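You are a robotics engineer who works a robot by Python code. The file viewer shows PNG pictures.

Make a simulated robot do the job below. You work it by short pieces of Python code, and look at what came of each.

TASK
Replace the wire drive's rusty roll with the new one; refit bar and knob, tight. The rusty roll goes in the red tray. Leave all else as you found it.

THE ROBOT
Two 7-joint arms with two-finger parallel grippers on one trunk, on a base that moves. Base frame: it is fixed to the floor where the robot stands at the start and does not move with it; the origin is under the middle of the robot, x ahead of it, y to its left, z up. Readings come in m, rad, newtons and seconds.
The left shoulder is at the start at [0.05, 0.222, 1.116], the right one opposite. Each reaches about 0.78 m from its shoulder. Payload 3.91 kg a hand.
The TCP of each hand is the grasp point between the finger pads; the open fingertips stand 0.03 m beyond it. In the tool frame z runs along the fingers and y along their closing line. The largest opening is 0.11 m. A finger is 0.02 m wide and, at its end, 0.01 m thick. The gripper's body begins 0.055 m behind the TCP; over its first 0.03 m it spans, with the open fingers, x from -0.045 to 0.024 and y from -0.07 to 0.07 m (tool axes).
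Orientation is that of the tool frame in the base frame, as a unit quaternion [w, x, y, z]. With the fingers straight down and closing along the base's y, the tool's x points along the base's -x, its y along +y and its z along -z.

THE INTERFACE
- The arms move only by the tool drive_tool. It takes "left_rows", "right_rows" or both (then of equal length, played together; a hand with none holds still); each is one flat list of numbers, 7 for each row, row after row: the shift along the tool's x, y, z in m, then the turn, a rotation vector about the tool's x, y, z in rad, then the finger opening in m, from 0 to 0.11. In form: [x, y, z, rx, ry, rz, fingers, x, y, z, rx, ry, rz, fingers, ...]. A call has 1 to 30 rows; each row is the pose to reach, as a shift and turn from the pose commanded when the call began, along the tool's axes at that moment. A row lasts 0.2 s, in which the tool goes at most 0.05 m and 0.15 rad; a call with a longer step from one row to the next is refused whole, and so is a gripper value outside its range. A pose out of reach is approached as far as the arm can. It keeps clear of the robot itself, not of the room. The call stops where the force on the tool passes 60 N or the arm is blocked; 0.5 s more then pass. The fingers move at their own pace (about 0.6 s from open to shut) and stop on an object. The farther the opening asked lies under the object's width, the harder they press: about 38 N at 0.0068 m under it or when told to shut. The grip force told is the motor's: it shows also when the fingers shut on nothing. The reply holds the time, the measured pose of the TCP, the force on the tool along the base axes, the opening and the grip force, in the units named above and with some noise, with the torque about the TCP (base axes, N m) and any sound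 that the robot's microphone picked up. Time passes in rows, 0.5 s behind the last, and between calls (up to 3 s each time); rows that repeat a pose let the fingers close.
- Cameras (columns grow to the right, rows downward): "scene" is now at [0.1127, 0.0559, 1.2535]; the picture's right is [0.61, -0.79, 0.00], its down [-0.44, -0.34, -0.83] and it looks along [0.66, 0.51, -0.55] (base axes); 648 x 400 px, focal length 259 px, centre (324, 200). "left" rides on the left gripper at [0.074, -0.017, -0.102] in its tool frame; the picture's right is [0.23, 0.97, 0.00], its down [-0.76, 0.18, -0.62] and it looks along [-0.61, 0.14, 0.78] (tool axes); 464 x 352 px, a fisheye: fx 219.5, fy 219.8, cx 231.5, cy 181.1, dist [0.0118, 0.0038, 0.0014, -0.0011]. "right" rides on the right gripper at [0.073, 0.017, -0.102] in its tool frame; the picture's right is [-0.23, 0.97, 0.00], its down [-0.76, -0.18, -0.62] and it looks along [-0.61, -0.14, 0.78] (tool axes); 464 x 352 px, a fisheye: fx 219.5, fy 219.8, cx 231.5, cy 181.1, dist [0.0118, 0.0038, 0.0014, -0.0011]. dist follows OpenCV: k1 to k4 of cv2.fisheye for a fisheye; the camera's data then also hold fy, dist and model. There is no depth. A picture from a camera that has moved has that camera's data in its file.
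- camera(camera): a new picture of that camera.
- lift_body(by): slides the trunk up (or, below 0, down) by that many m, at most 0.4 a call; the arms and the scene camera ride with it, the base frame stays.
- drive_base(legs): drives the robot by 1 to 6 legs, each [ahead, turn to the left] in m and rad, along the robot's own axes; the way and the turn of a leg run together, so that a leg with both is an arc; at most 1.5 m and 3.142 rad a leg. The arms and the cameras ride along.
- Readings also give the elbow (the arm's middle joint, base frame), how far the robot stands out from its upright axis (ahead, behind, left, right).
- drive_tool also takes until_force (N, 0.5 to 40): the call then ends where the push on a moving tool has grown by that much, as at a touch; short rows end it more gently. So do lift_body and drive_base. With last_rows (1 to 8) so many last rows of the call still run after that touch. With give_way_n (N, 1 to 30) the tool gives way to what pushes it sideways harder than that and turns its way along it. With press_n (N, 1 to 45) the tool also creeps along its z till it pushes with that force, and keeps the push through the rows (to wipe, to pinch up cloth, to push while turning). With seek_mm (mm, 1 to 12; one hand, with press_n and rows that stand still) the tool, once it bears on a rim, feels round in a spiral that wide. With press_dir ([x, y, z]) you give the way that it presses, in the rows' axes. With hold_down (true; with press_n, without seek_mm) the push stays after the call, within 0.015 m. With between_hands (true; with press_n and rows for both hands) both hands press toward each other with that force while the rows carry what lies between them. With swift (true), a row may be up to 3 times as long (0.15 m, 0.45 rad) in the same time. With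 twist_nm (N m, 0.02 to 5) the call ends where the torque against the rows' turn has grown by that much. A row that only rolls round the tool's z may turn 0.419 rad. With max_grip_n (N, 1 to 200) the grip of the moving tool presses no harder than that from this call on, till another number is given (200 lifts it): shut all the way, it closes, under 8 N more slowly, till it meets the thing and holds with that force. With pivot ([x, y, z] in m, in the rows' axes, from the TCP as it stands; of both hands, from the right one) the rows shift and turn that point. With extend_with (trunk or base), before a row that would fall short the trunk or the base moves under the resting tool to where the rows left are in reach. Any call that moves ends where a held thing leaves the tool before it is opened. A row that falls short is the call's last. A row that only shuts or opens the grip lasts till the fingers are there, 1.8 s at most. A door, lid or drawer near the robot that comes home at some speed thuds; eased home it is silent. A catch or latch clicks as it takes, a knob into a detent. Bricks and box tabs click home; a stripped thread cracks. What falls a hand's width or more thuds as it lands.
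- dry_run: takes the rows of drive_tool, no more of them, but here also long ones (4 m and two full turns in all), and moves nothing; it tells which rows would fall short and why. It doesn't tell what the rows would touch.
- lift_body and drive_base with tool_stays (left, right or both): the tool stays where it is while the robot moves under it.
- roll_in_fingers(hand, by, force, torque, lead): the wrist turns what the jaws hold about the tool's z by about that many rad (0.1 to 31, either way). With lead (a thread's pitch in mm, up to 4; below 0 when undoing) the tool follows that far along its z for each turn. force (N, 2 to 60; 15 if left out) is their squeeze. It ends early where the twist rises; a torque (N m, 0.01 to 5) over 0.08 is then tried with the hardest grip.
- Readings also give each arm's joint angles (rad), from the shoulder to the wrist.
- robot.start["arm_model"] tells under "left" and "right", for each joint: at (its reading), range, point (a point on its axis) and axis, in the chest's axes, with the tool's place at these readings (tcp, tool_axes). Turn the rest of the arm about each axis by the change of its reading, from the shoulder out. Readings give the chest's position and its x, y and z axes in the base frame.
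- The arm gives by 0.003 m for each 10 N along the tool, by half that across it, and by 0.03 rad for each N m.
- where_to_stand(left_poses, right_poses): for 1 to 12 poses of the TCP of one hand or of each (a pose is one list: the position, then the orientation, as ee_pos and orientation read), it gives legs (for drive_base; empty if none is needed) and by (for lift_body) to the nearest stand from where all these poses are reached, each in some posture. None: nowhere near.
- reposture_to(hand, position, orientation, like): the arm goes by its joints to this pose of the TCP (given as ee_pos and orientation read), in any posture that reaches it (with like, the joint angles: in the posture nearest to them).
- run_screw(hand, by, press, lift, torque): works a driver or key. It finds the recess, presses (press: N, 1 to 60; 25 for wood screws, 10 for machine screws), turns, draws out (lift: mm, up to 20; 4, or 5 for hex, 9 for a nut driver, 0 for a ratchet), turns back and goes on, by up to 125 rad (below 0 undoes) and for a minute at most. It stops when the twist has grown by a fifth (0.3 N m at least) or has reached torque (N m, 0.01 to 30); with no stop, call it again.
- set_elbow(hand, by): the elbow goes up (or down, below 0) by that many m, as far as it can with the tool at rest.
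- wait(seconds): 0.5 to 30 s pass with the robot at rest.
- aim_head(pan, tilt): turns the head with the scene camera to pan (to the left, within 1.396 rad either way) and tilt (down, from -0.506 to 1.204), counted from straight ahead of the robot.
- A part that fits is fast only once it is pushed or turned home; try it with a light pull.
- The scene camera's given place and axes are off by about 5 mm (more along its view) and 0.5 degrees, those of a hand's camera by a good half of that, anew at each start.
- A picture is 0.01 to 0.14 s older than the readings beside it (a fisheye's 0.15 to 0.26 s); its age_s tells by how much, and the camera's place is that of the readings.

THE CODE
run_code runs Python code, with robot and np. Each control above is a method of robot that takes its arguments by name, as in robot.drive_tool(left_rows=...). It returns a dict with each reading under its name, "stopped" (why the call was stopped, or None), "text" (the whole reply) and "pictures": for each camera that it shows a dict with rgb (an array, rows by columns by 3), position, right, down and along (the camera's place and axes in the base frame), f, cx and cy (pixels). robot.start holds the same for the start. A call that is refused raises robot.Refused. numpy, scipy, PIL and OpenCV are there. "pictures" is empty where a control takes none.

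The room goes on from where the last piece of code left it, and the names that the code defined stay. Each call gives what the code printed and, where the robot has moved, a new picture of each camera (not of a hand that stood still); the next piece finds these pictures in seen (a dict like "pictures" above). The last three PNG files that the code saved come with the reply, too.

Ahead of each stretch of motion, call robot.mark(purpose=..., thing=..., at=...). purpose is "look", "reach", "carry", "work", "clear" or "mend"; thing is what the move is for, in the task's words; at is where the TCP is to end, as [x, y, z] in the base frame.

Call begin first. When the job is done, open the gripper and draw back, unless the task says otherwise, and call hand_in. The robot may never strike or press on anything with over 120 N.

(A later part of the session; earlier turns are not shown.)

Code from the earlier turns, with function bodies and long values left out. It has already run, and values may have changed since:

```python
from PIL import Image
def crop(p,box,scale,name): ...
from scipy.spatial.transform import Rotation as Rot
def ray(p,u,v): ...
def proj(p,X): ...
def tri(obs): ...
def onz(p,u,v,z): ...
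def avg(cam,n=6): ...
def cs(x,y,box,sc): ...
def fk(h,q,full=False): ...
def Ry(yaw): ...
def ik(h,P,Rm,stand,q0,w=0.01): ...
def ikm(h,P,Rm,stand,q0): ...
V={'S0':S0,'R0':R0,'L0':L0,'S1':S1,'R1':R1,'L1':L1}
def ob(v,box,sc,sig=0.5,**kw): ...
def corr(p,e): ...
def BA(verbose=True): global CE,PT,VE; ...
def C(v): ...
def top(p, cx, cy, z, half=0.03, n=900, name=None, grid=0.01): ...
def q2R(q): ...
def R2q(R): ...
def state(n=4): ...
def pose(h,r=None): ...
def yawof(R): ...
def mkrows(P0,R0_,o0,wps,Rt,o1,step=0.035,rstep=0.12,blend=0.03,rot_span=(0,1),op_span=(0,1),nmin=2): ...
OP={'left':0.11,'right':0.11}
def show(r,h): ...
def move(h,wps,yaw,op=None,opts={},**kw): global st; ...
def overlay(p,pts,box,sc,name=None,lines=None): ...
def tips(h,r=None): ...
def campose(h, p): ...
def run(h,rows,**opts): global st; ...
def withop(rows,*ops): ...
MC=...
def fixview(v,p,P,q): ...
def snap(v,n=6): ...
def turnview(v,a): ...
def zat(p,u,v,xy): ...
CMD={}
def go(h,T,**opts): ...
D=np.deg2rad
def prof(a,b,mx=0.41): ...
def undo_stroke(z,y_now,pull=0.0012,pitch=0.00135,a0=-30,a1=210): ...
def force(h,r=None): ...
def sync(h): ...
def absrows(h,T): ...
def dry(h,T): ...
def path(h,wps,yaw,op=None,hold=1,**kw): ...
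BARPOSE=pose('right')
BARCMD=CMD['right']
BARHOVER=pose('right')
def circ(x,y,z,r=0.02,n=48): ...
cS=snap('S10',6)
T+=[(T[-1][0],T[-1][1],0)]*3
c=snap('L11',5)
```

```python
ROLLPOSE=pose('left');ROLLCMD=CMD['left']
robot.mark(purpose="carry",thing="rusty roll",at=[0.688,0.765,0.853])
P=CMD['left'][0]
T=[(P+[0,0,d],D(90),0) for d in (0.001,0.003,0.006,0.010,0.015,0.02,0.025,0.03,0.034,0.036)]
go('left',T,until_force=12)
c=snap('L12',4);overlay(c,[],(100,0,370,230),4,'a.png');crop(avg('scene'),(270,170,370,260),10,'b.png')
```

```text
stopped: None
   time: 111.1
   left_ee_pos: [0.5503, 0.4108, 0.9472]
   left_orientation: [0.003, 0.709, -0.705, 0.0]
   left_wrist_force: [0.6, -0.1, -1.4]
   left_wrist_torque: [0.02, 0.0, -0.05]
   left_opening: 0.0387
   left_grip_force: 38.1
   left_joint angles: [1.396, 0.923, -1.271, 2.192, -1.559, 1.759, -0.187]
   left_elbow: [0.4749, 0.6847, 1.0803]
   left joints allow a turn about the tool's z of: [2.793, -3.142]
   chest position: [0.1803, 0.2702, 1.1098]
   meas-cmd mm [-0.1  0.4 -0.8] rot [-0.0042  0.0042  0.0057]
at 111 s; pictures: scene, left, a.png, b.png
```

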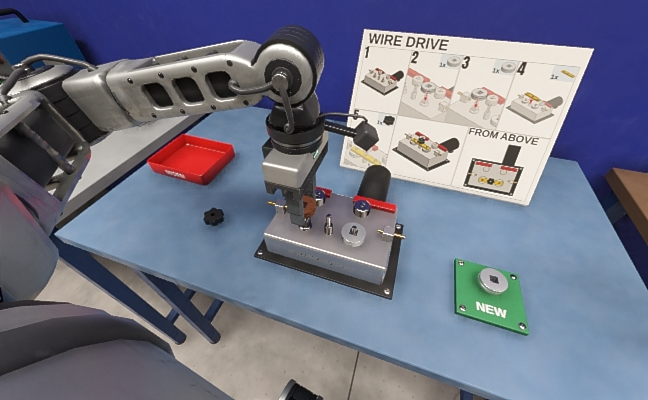

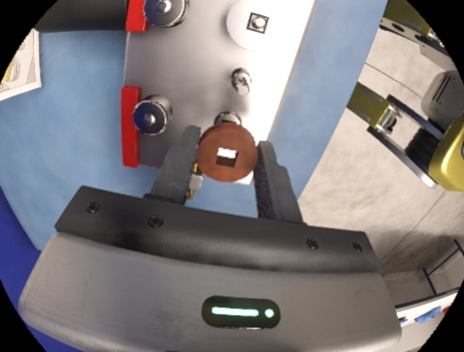

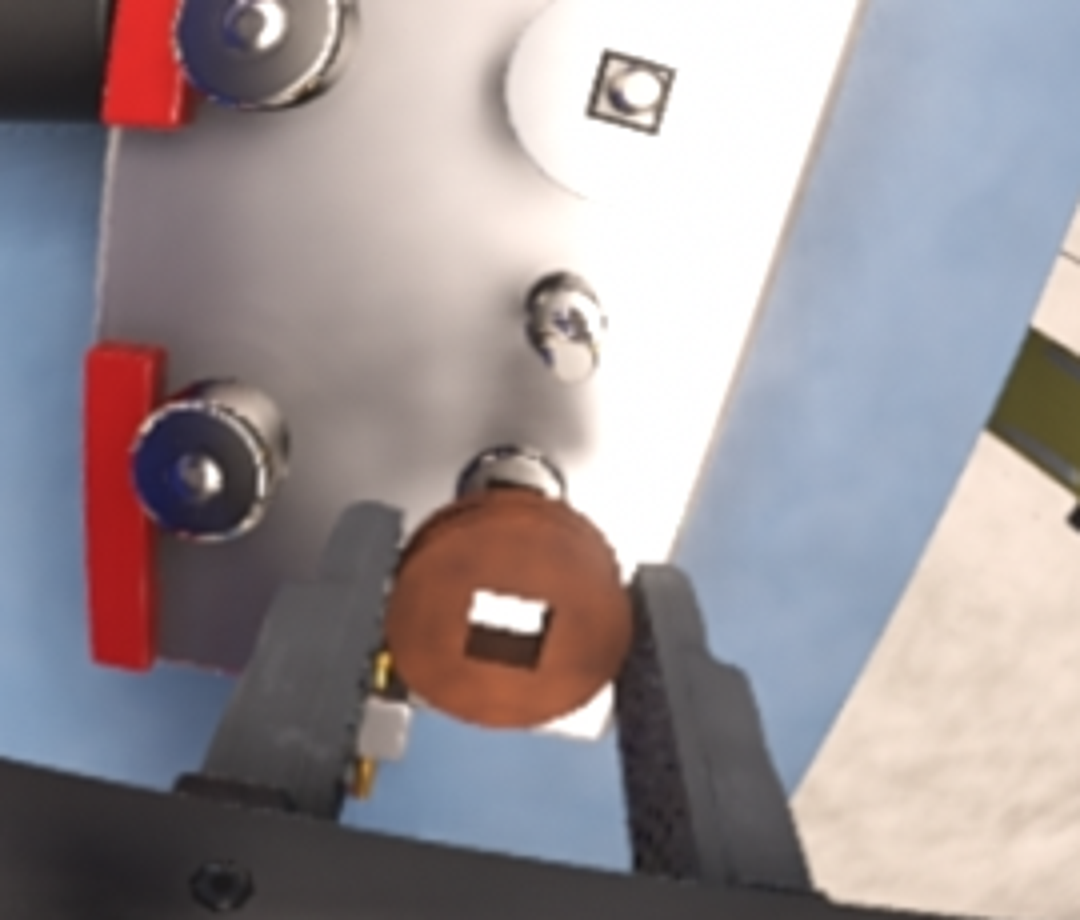

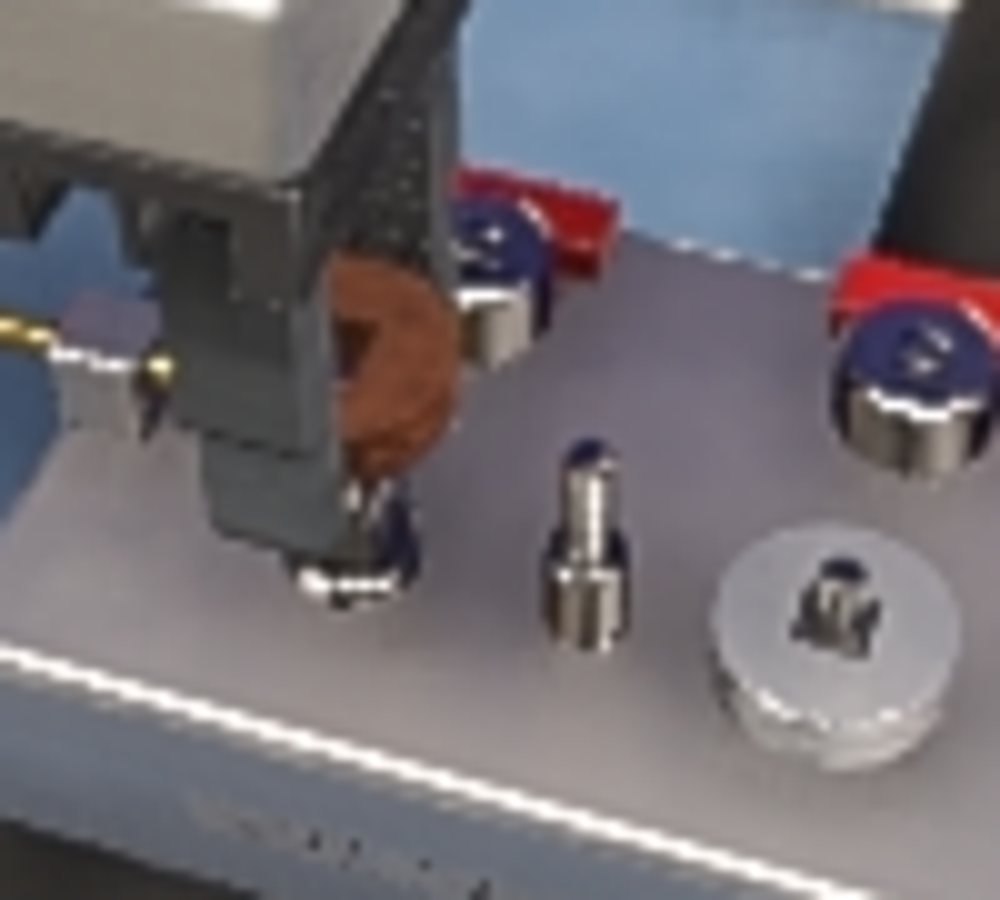

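```python
ROLLHOVER=pose('left')
T=path('left',[(0.69,0.76,0.95),(0.69,0.76,0.862)],D(90),blend=0.06,hold=0,step=0.04)
if dry('left',T):
    go('left',T)
    T=[((0.69,0.76,0.862-0.002*i),D(90),0) for i in range(1,10)]
    go('left',T,until_force=3)
crop(avg('scene'),(130,100,260,230),7,'b.png')
```

```text
dry: every row is in reach
stopped: None
   time: 114.4
   left_ee_pos: [0.6871, 0.7595, 0.8604]
   left_orientation: [0.004, 0.709, -0.705, 0.0]
   left_wrist_force: [0.2, 0.5, -0.5]
   left_wrist_torque: [0.0, -0.01, -0.01]
   left_opening: 0.0387
   left_grip_force: 37.8
   left_joint angles: [1.237, 1.236, -1.302, 1.133, -1.644, 1.487, -1.557]
   left_elbow: [0.404, 0.7414, 1.0748]
   left joints allow a turn about the tool's z of: [1.396, -4.538]
   chest position: [0.1805, 0.2696, 1.1089]
   meas-cmd mm [-2.9 -0.5 -1.6] rot [-0.0057  0.0057  0.0057]
stopped: stopped in row 6 (left hand): the force on the tool changed by as much as was asked; the commanded pose now lies on the row's line, as far along as the tool got
   time: 116.0
   left_ee_pos: [0.6889, 0.7595, 0.8551]
   left_orientation: [0.002, 0.71, -0.705, 0.0]
   left_wrist_force: [0.3, 0.1, 0.0]
   left_wrist_torque: [0.0, -0.02, 0.0]
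   left_opening: 0.0387
   left_grip_force: 37.9
   left_joint angles: [1.225, 1.232, -1.302, 1.127, -1.642, 1.471, -1.559]
   left_elbow: [0.3967, 0.7431, 1.0776]
   left joints allow a turn about the tool's z of: [1.396, -4.538]
   chest position: [0.1803, 0.2694, 1.1089]
   stopped in row 6 (left hand): the force on the tool changed by as much as was asked; the commanded pose now lies on the row's line, as far along as the tool got
   meas-cmd mm [0. 0. 0.] rot [0. 0. 0.]
at 116 s; pictures: scene, left, b.png
```

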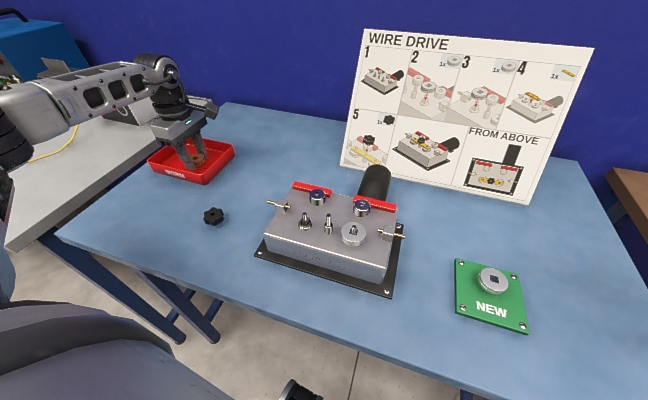

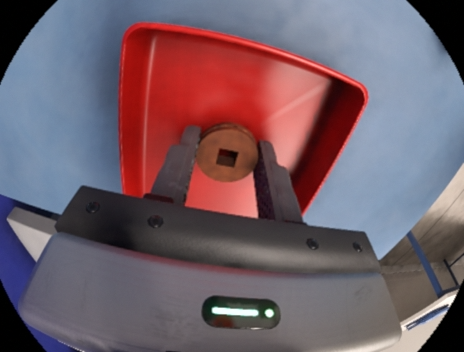

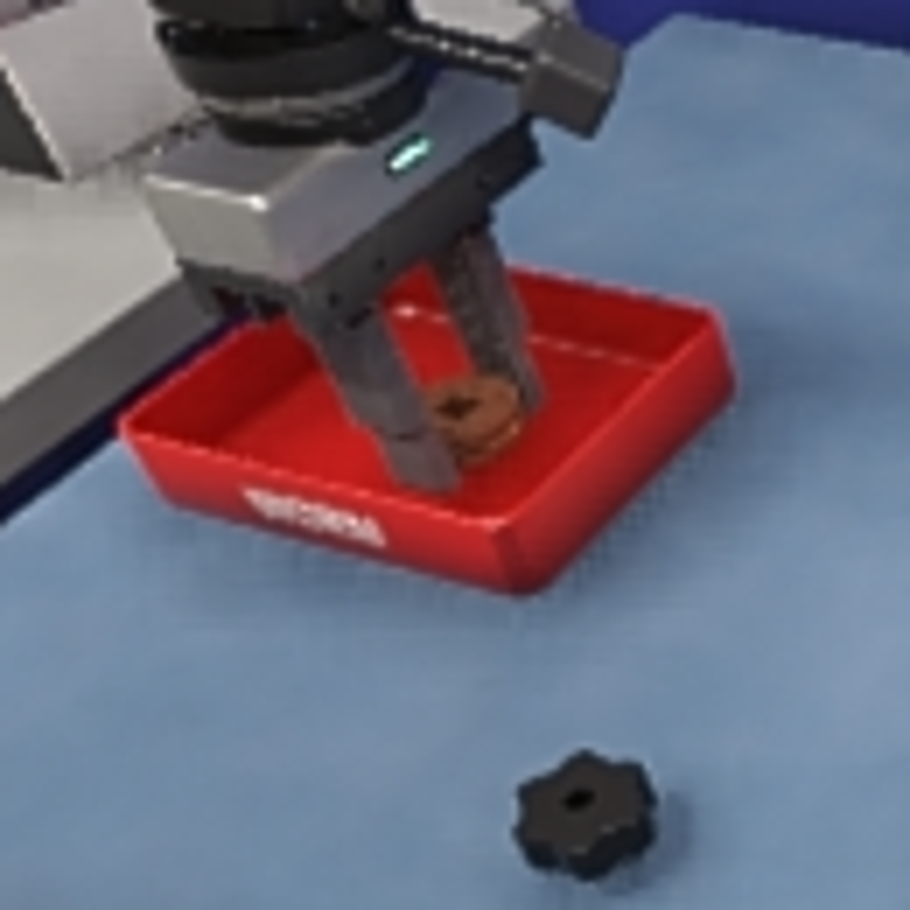

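```python
cS=snap('S12',6);crop(cS,(285,200,375,255),12,'c.png')
robot.mark(purpose="clear",thing="rusty roll",at=[0.689,0.7595,0.92])
P=CMD['left'][0];OP['left']=0.058
T=[(P,D(90),0.058)]+path('left',[(P[0],P[1],0.99),(0.5675,0.0977,0.99),(0.5675,0.0977,0.905)],D(90),blend=0.06,hold=2,step=0.046)
print(len(T))
k=next(i for i,t in enumerate(T) if t[0][2]>0.91)+1
if dry('left',T):
    robot.mark(purpose="reach",thing="new roll",at=[0.5675,0.0977,0.865])
    go('left',T)
c=snap('L13',5);overlay(c,[PT[n] for n in('new','gFL','gFR','gBL','gBR')],(100,0,370,230),4,'a.png',tips('left'));top(c,*PT['new'],name='b.png');
```

```text
27
dry: every row is in reach
stopped: None
   time: 121.5
   left_ee_pos: [0.5651, 0.0987, 0.9026]
   left_orientation: [0.0, -0.706, 0.708, -0.001]
   left_wrist_force: [0.0, 0.6, 0.0]
   left_mean force: [0.26, -0.21, -0.38]
   left_wrist_torque: [-0.02, 0.03, 0.02]
   left_opening: 0.0578
   left_grip_force: 0.0
   left_joint angles: [1.518, -0.148, -1.562, 1.278, -1.627, 1.573, -0.023]
   left_elbow: [0.5372, 0.385, 1.0938]
   left joints allow a turn about the tool's z of: [2.967, -2.967]
   chest position: [0.1798, 0.2703, 1.1087]
   meas-cmd mm [-2.4  1.  -2.4] rot [-0.0014 -0.0014 -0.0028]
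at 122 s; pictures: scene, left, c.png, a.png, b.png
```

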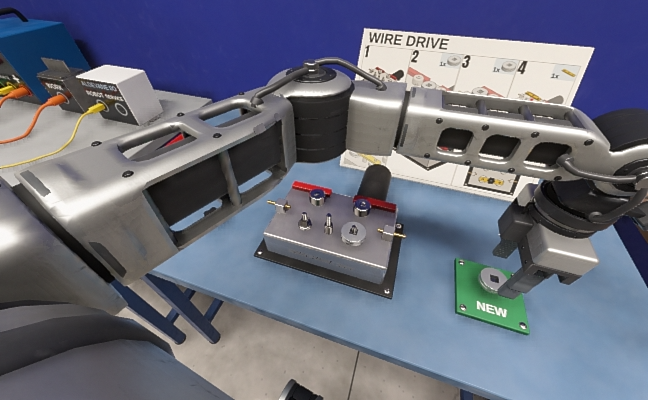

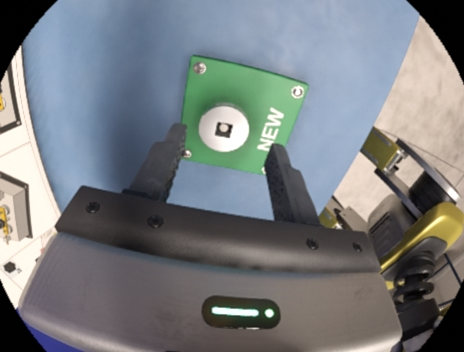

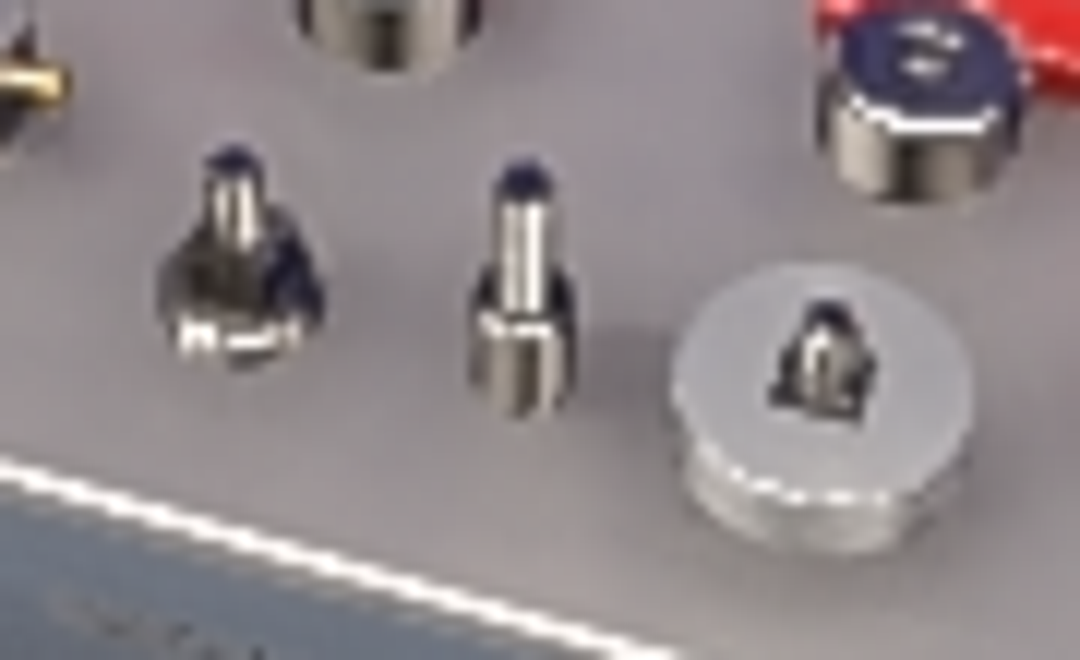

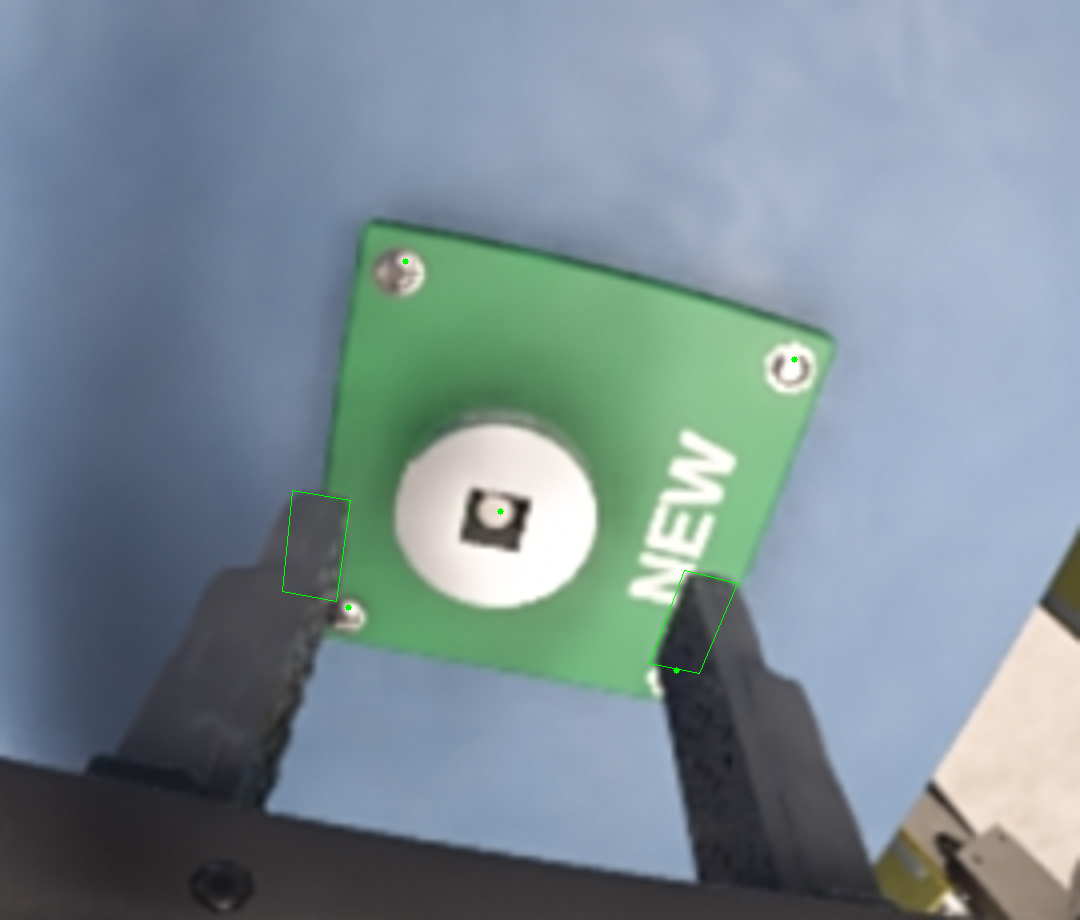

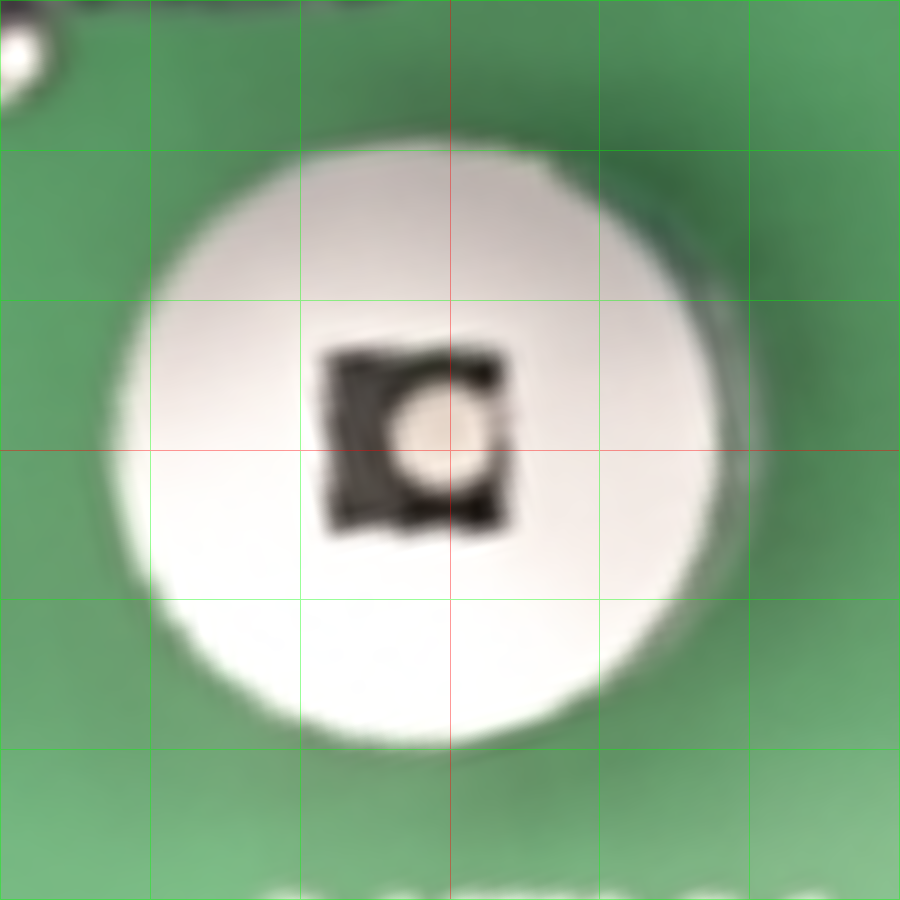

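```python
sync('left')
T=path('left',[(0.5680,0.0977,0.8643)],D(90.3),0.05,step=0.012,hold=0)
T+=[(T[-1][0],T[-1][1],0)]*3
go('left',T)
c=snap('L14',5)
def sq(v): return overlay(V[v],[],(185,115,270,195),7)
Image.fromarray(np.hstack([sq('L12'),sq('L14')])).save('a.png')
def inhand(v,zt=0.0175,half=0.03,n=600):
    p=dict(V[v]);R=Ry(np.pi/2) if v[0]=='L' else Ry(-np.pi/2);p['position']=R@MC[v[0]][0];p['right'],p['down'],p['along']=(R@MC[v[0]][1]).T
    return top(corr(p,CE[v[0]]),0,0,-zt,half=half,n=n)
Image.fromarray(np.hstack([inhand('L12'),inhand('L14')])).save('b.png')
```

```text
stopped: None
   time: 123.7
   left_ee_pos: [0.5676, 0.0981, 0.8652]
   left_orientation: [0.0, 0.709, -0.705, -0.002]
   left_wrist_force: [0.5, 0.6, 0.0]
   left_mean force: [0.44, 0.14, 0.21]
   left_wrist_torque: [0.03, 0.01, -0.01]
   left_opening: 0.0389
   left_grip_force: 37.7
   left_joint angles: [1.456, -0.155, -1.614, 1.244, -1.669, 1.513, -0.035]
   left_elbow: [0.5356, 0.3855, 1.0772]
   left joints allow a turn about the tool's z of: [2.967, -2.967]
   chest position: [0.1798, 0.2703, 1.1087]
   meas-cmd mm [-0.4  0.4  0.9] rot [0.0028 0.0028 0.0004]
at 124 s; pictures: scene, left, a.png, b.png
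```

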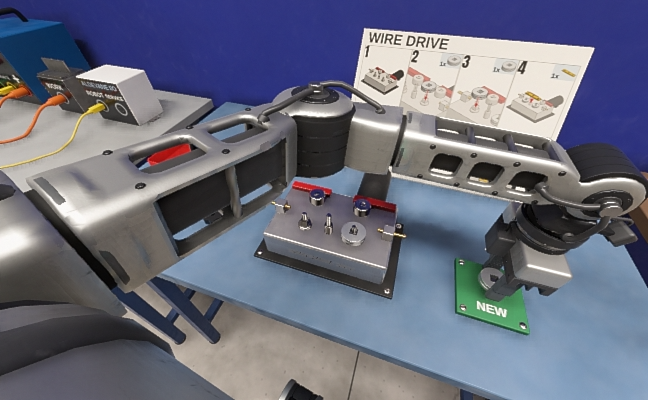

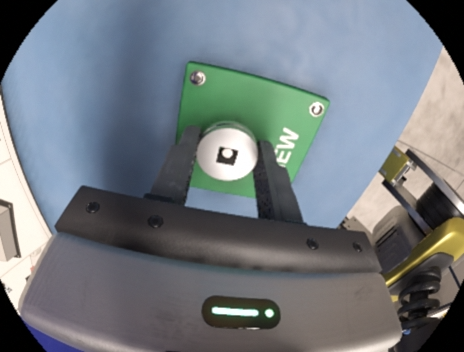

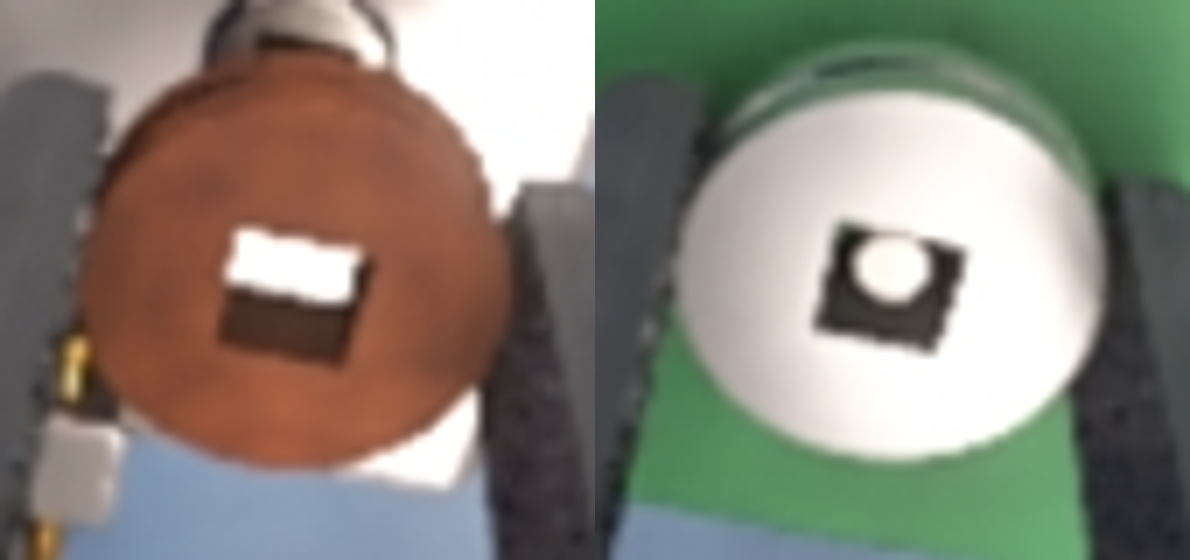

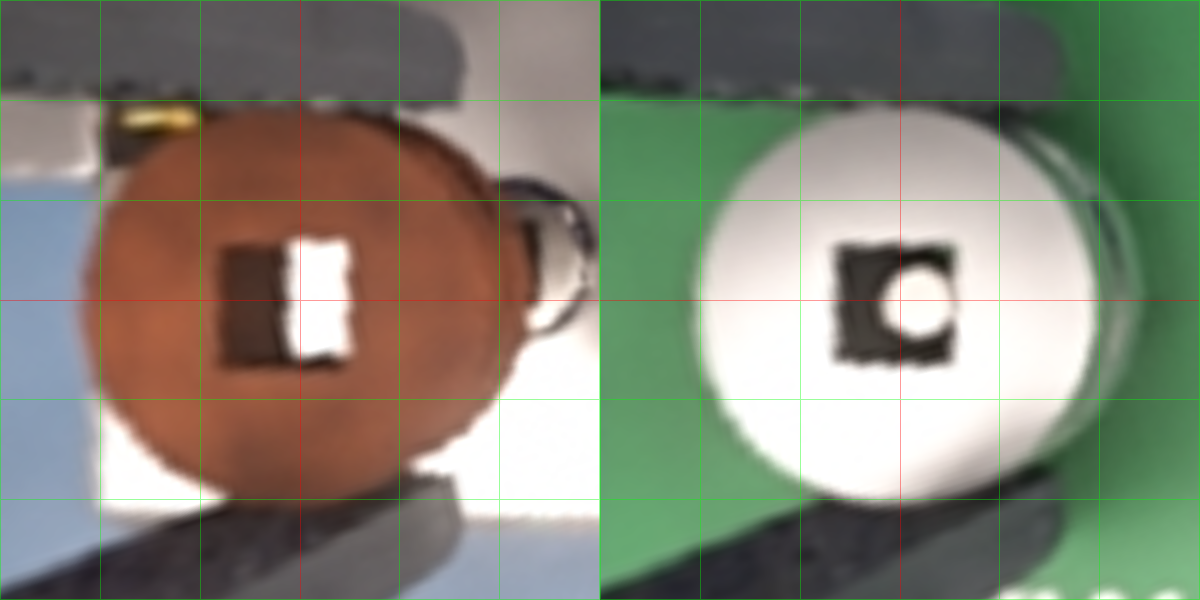

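```python
RX,RY=0.5506,0.4112
robot.mark(purpose="carry",thing="new roll",at=[RX,RY,0.9128])
P=CMD['left'][0]
T0=[(P+[0,0,d],D(90.3),0) for d in (0.002,0.007,0.016)]
sv=CMD['left'];CMD['left']=(T0[-1][0],sv[1])
T=T0+path('left',[(P[0],P[1],0.985),(RX,RY,0.985),(RX,RY,0.949)],D(90.3),blend=0.06,hold=3,step=0.038)
CMD['left']=sv
if dry('left',T):go('left',T)
c=snap('L15',5)
overlay(c,[],(100,0,370,230),4,'a.png')
Image.fromarray(np.hstack([inhand('L12'),inhand('L15')])).save('b.png')
```

```text
dry: every row is in reach
stopped: None
   time: 128.2
   left_ee_pos: [0.5503, 0.4107, 0.9498]
   left_orientation: [0.0, 0.709, -0.705, -0.002]
   left_wrist_force: [-0.6, 0.2, -1.8]
   left_mean force: [0.01, -0.06, -1.21]
   left_wrist_torque: [0.01, 0.02, 0.0]
   left_opening: 0.0389
   left_grip_force: 38.6
   left_joint angles: [1.506, 0.934, -1.377, 2.19, -1.518, 1.71, -0.183]
   left_elbow: [0.4782, 0.6871, 1.0986]
   left joints allow a turn about the tool's z of: [2.793, -3.142]
   chest position: [0.1798, 0.2703, 1.1087]
   meas-cmd mm [-0.3 -0.5  0.8] rot [0.0028 0.0028 0.0004]
at 128 s; pictures: scene, left, a.png, b.png
```

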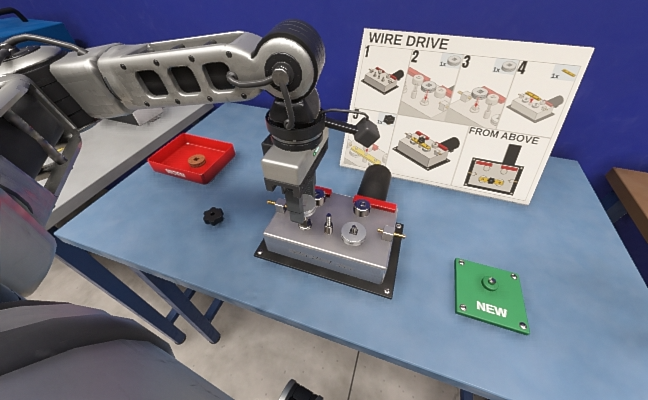

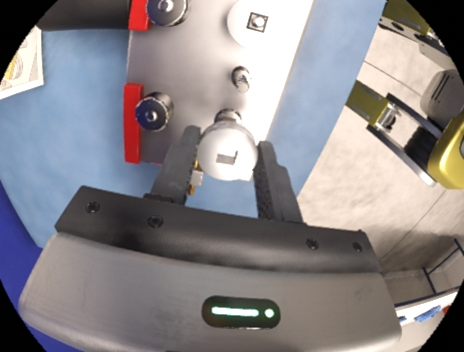

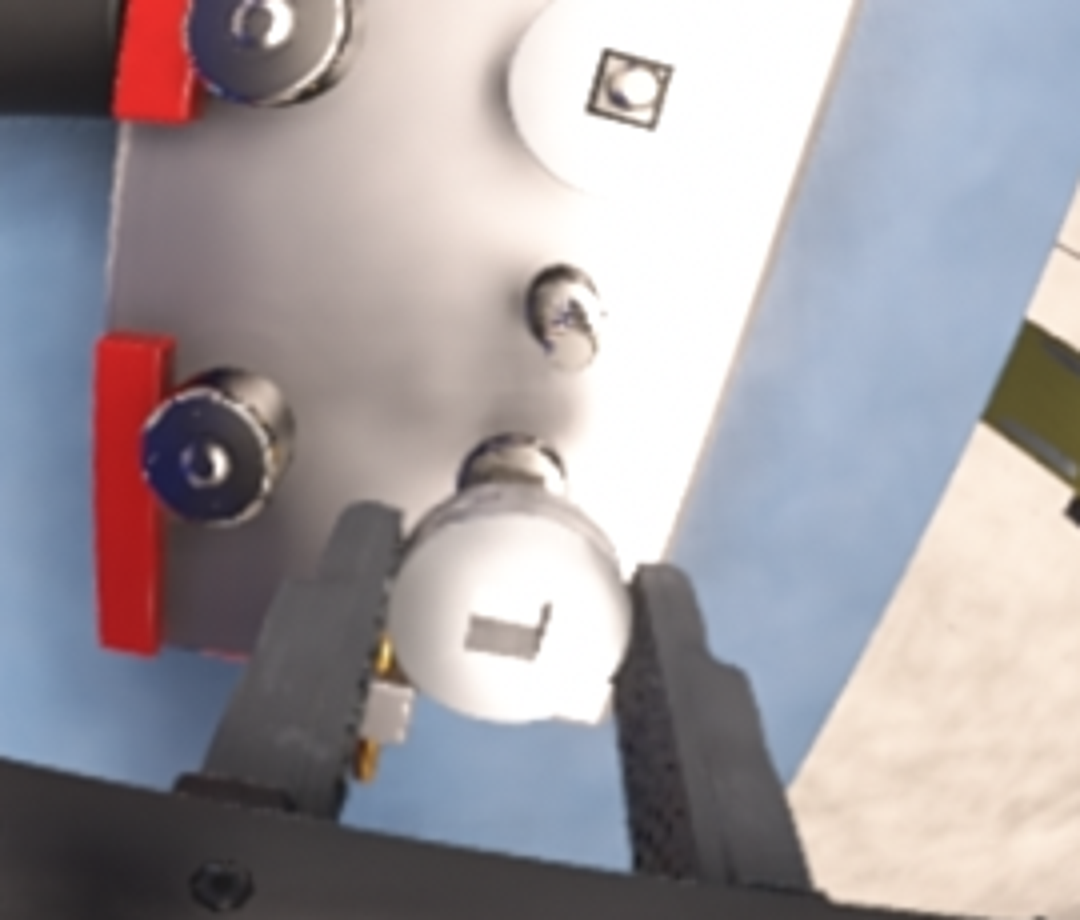

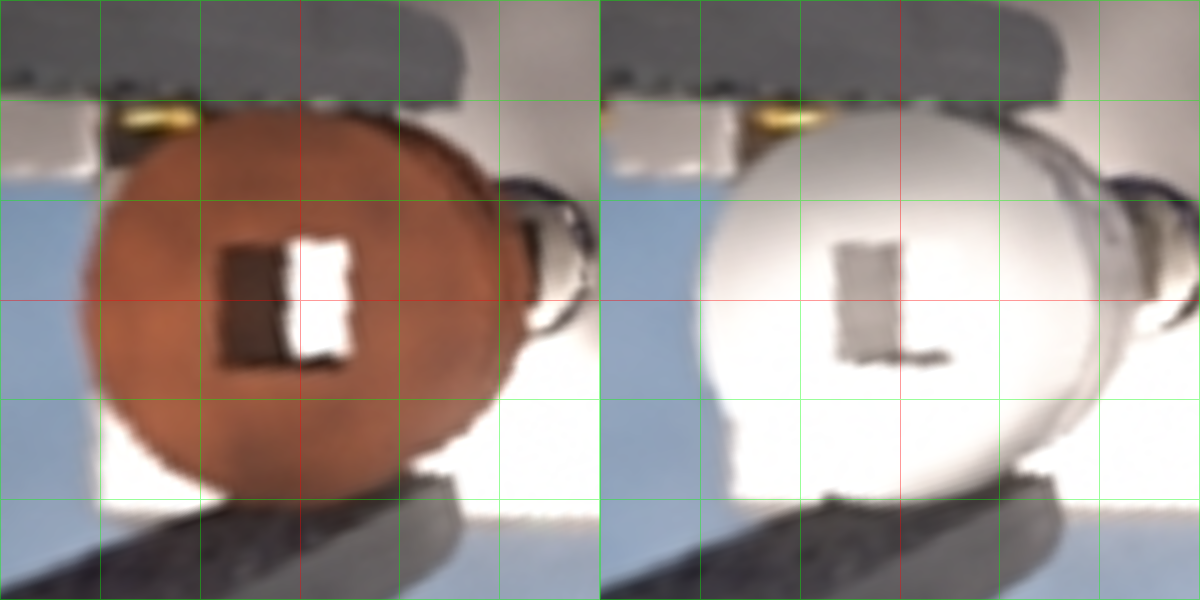

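```python
zs=[0.945,0.94,0.935,0.931,0.928,0.926,0.924,0.922,0.92,0.917,0.914,0.912,0.910,0.908,0.906]
T=[((RX+0.0002,RY+0.0002,z),D(90.3),0) for z in zs]
go('left',T,until_force=7)
c=snap('L16',5)
overlay(c,[],(100,0,370,230),4,'a.png')
Image.fromarray(np.hstack([inhand('L11'),inhand('L16')])).save('b.png')
```

```text
stopped: stopped in row 15 (left hand): the force on the tool changed by as much as was asked; the commanded pose now lies on the row's line, as far along as the tool got
   time: 131.8
   left_ee_pos: [0.5507, 0.4105, 0.9121]
   left_orientation: [0.001, 0.709, -0.705, -0.001]
   left_wrist_force: [0.5, -2.2, -0.2]
   left_wrist_torque: [-0.04, 0.04, 0.01]
   left_opening: 0.0389
   left_grip_force: 38.3
   left_joint angles: [1.422, 0.941, -1.426, 2.197, -1.625, 1.644, -0.192]
   left_elbow: [0.4725, 0.6885, 1.0822]
   left joints allow a turn about the tool's z of: [2.793, -3.142]
   chest position: [0.1798, 0.2701, 1.1086]
   stopped in row 15 (left hand): the force on the tool changed by as much as was asked; the commanded pose now lies on the row's line, as far along as the tool got
   meas-cmd mm [ 0.   -0.33  0.  ] rot [0. 0. 0.]
at 132 s; pictures: scene, left, a.png, b.png
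```

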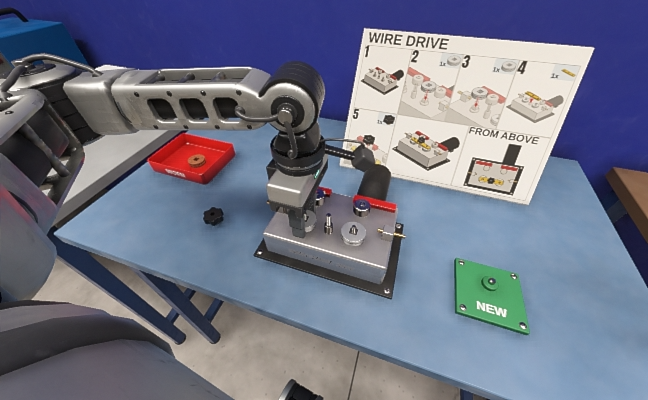

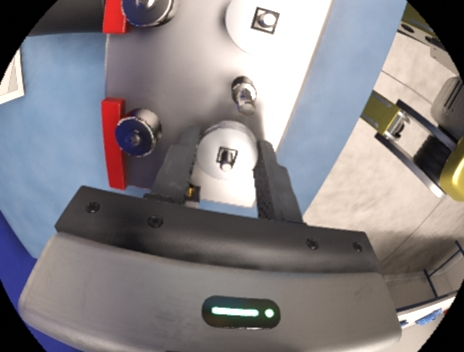

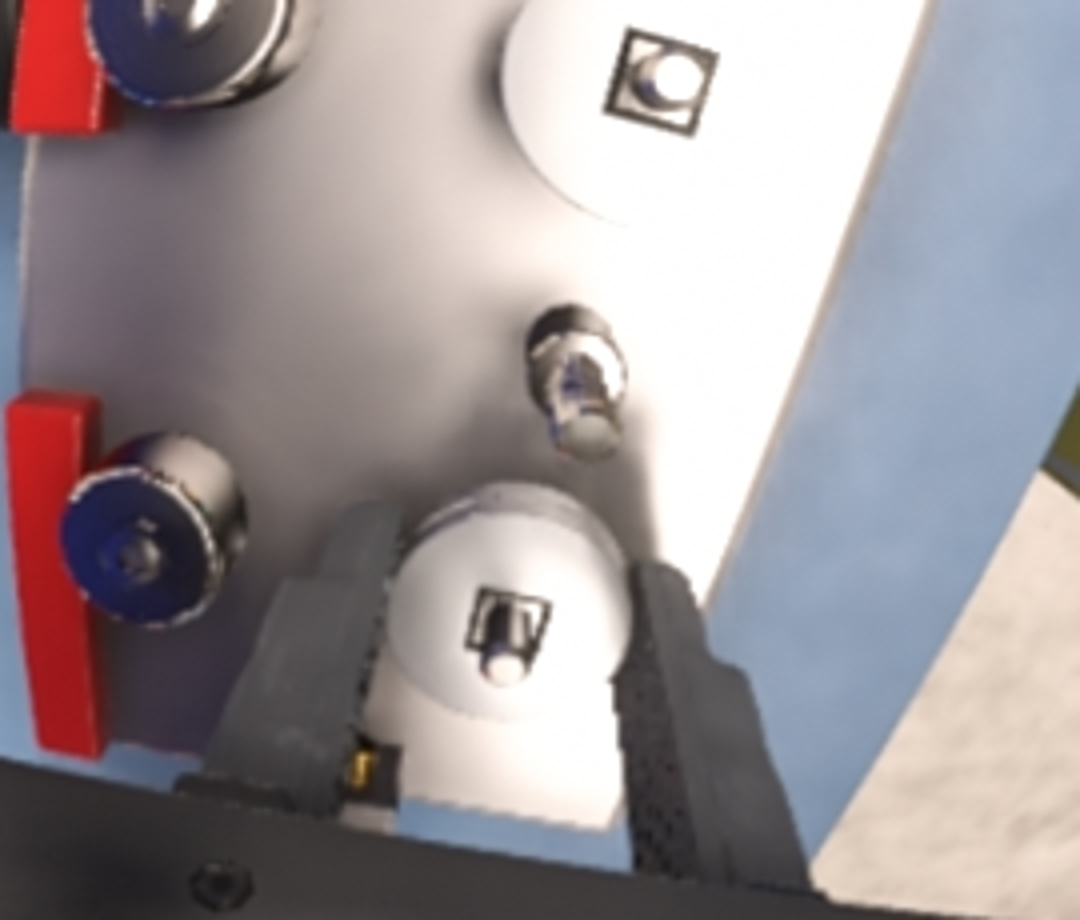

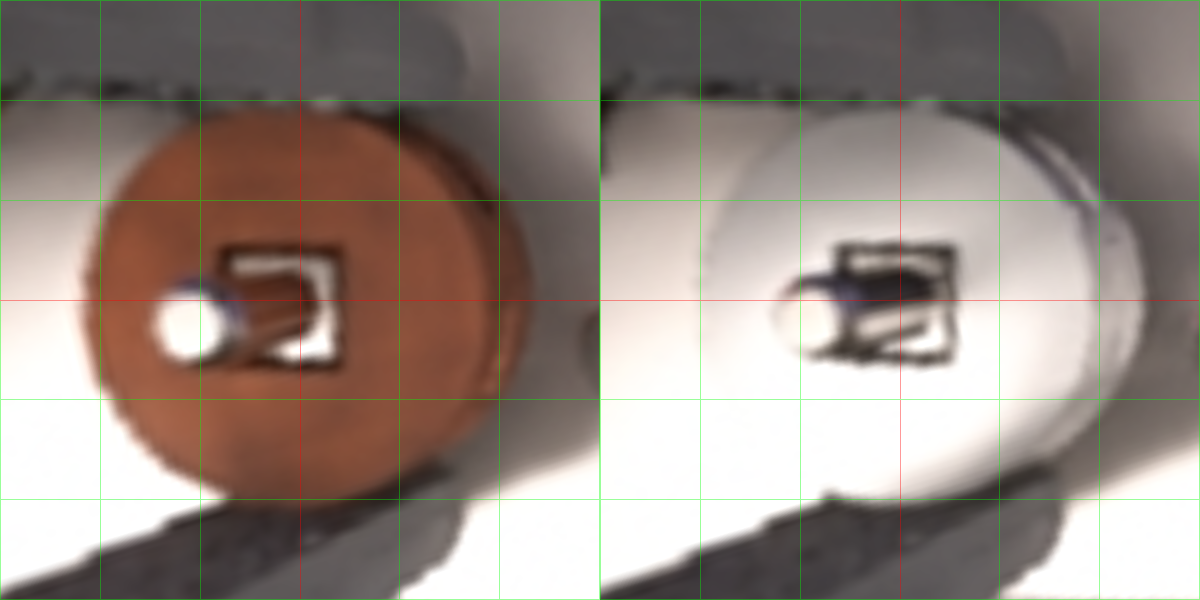

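```python
robot.mark(purpose="clear",thing="new roll",at=[0.5438,0.6069,0.90])
P=CMD['left'][0];OP['left']=0.056
T=[(P,D(90.3),0.056)]+path('left',[(P[0],P[1],0.975),(0.5438,0.6069,0.975),(0.5438,0.6069,0.90)],D(210),blend=0.04,hold=0,rot_span=(0.15,0.95),rstep=0.145)
print(len(T))
if dry('left',T):
    go('left',T)
    cS=snap('S13',6);crop(cS,(285,200,375,255),12,'c.png')
    robot.mark(purpose="carry",thing="bar",at=BARPOSE[0].tolist())
    B=BARCMD[0]
    T=path('right',[(B[0],B[1],1.0),(B[0],B[1],0.9605)],D(-90),blend=0.06,hold=3,step=0.04)
    if dry('right',T):go('right',T)
print(BARHOVER,BARPOSE)
c=snap('R6',5)
Image.fromarray(np.hstack([overlay(V[v],[],(170,0,350,230),3.5) for v in('R5','R6')])).save('a.png')
```

```text
24
dry: every row is in reach
stopped: None
   time: 136.8
   left_ee_pos: [0.5435, 0.6061, 0.9026]
   left_orientation: [0.0, 0.966, 0.257, 0.0]
   left_wrist_force: [-0.3, 0.2, 0.1]
   left_wrist_torque: [-0.02, 0.0, 0.01]
   left_opening: 0.0558
   left_grip_force: 0.0
   left_joint angles: [1.309, 1.581, -1.375, 2.159, -1.606, 1.515, 1.223]
   left_elbow: [0.3113, 0.7797, 1.1105]
   left joints allow a turn about the tool's z of: [4.189, -1.745]
   chest position: [0.1798, 0.2703, 1.1087]
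   meas-cmd mm [-0.3 -0.8  2.6] rot [-0.      0.     -0.0036]
dry: every row is in reach
stopped: None
   time: 141.1
   right_ee_pos: [0.5501, 0.3685, 0.9582]
   right_orientation: [0.0, 0.706, 0.708, -0.002]
   right_wrist_force: [-0.3, 0.2, -1.7]
   right_mean force: [0.28, -0.07, -1.07]
   right_wrist_torque: [-0.01, 0.01, 0.0]
   right_opening: 0.0215
   right_grip_force: 37.3
   right_joint angles: [1.742, -0.195, -1.614, 1.375, -1.391, 1.531, -0.133]
   right_elbow: [0.4953, 0.0856, 1.1574]
   right joints allow a turn about the tool's z of: [3.316, -2.793]
   chest position: [0.1798, 0.2704, 1.1088]
   meas-cmd mm [-0.7  0.3 -2.3] rot [-0.0028  0.0028  0.0028]
(array([0.5501, 0.3687, 0.96  ]), array([[ 0.    ,  1.    ,  0.0042],
       [ 1.    ,  0.    , -0.0014],
       [-0.0014,  0.0042, -1.    ]])) (array([0.5506, 0.3682, 0.9234]), array([[ 0.    ,  1.    ,  0.0042],
       [ 1.    ,  0.    , -0.0014],
       [-0.0014,  0.0042, -1.    ]]))
at 141 s; pictures: scene, right, left, c.png, a.png
```

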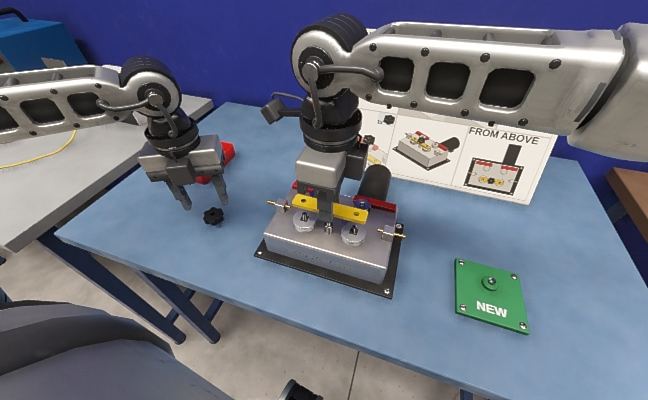

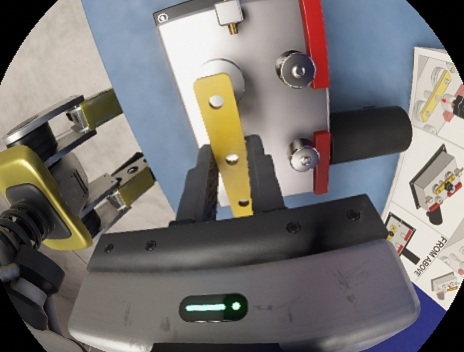

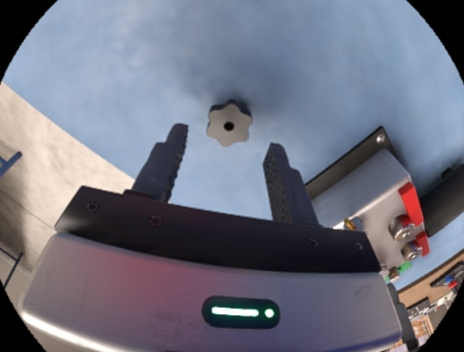

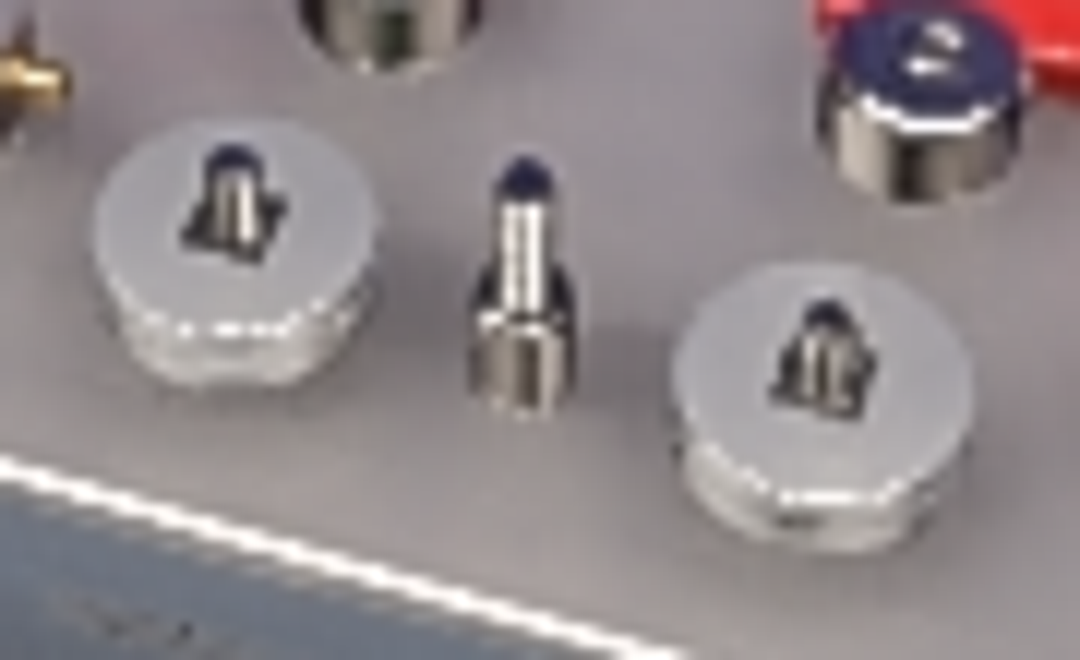

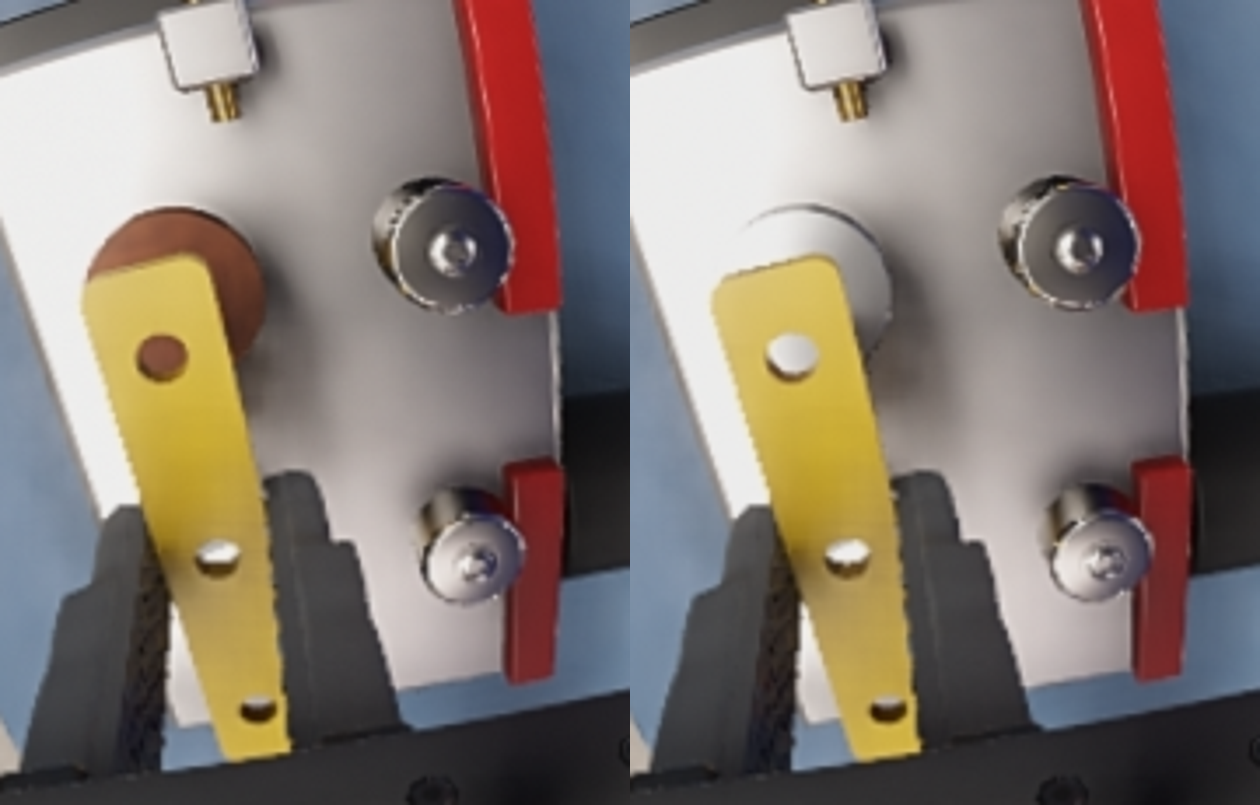

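```python
Rb=Rot.from_rotvec([0.001,-0.004,-0.002]).as_matrix()@Ry(D(-90))
zs=[0.957,0.954,0.951,0.949,0.947,0.945,0.942,0.939,0.936,0.934,0.932,0.930,0.928,0.926,0.924,0.922,0.920,0.918]
T=[((B[0]+0.0002,B[1]-0.0001,z),Rb,0) for z in zs]
go('right',T,until_force=7)
c=snap('R7',5)
Image.fromarray(np.hstack([overlay(V[v],[],(170,0,350,230),3.5) for v in('R4','R7')])).save('a.png')
```

```text
stopped: stopped in row 17 (right hand): the force on the tool changed by as much as was asked; the commanded pose now lies on the row's line, as far along as the tool got
   time: 145.1
   right_ee_pos: [0.5502, 0.3677, 0.9245]
   right_orientation: [0.001, 0.706, 0.708, -0.001]
   right_wrist_force: [-0.1, 0.2, -0.2]
   right_wrist_torque: [0.01, -0.04, -0.01]
   right_opening: 0.0215
   right_grip_force: 38.6
   right_joint angles: [1.684, -0.199, -1.67, 1.384, -1.438, 1.473, -0.124]
   right_elbow: [0.4975, 0.0845, 1.1409]
   right joints allow a turn about the tool's z of: [3.142, -2.793]
   chest position: [0.1797, 0.2704, 1.1087]
   stopped in row 17 (right hand): the force on the tool changed by as much as was asked; the commanded pose now lies on the row's line, as far along as the tool got
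   meas-cmd mm [0. 0. 0.] rot [0. 0. 0.]
at 145 s; pictures: scene, right, a.png
```

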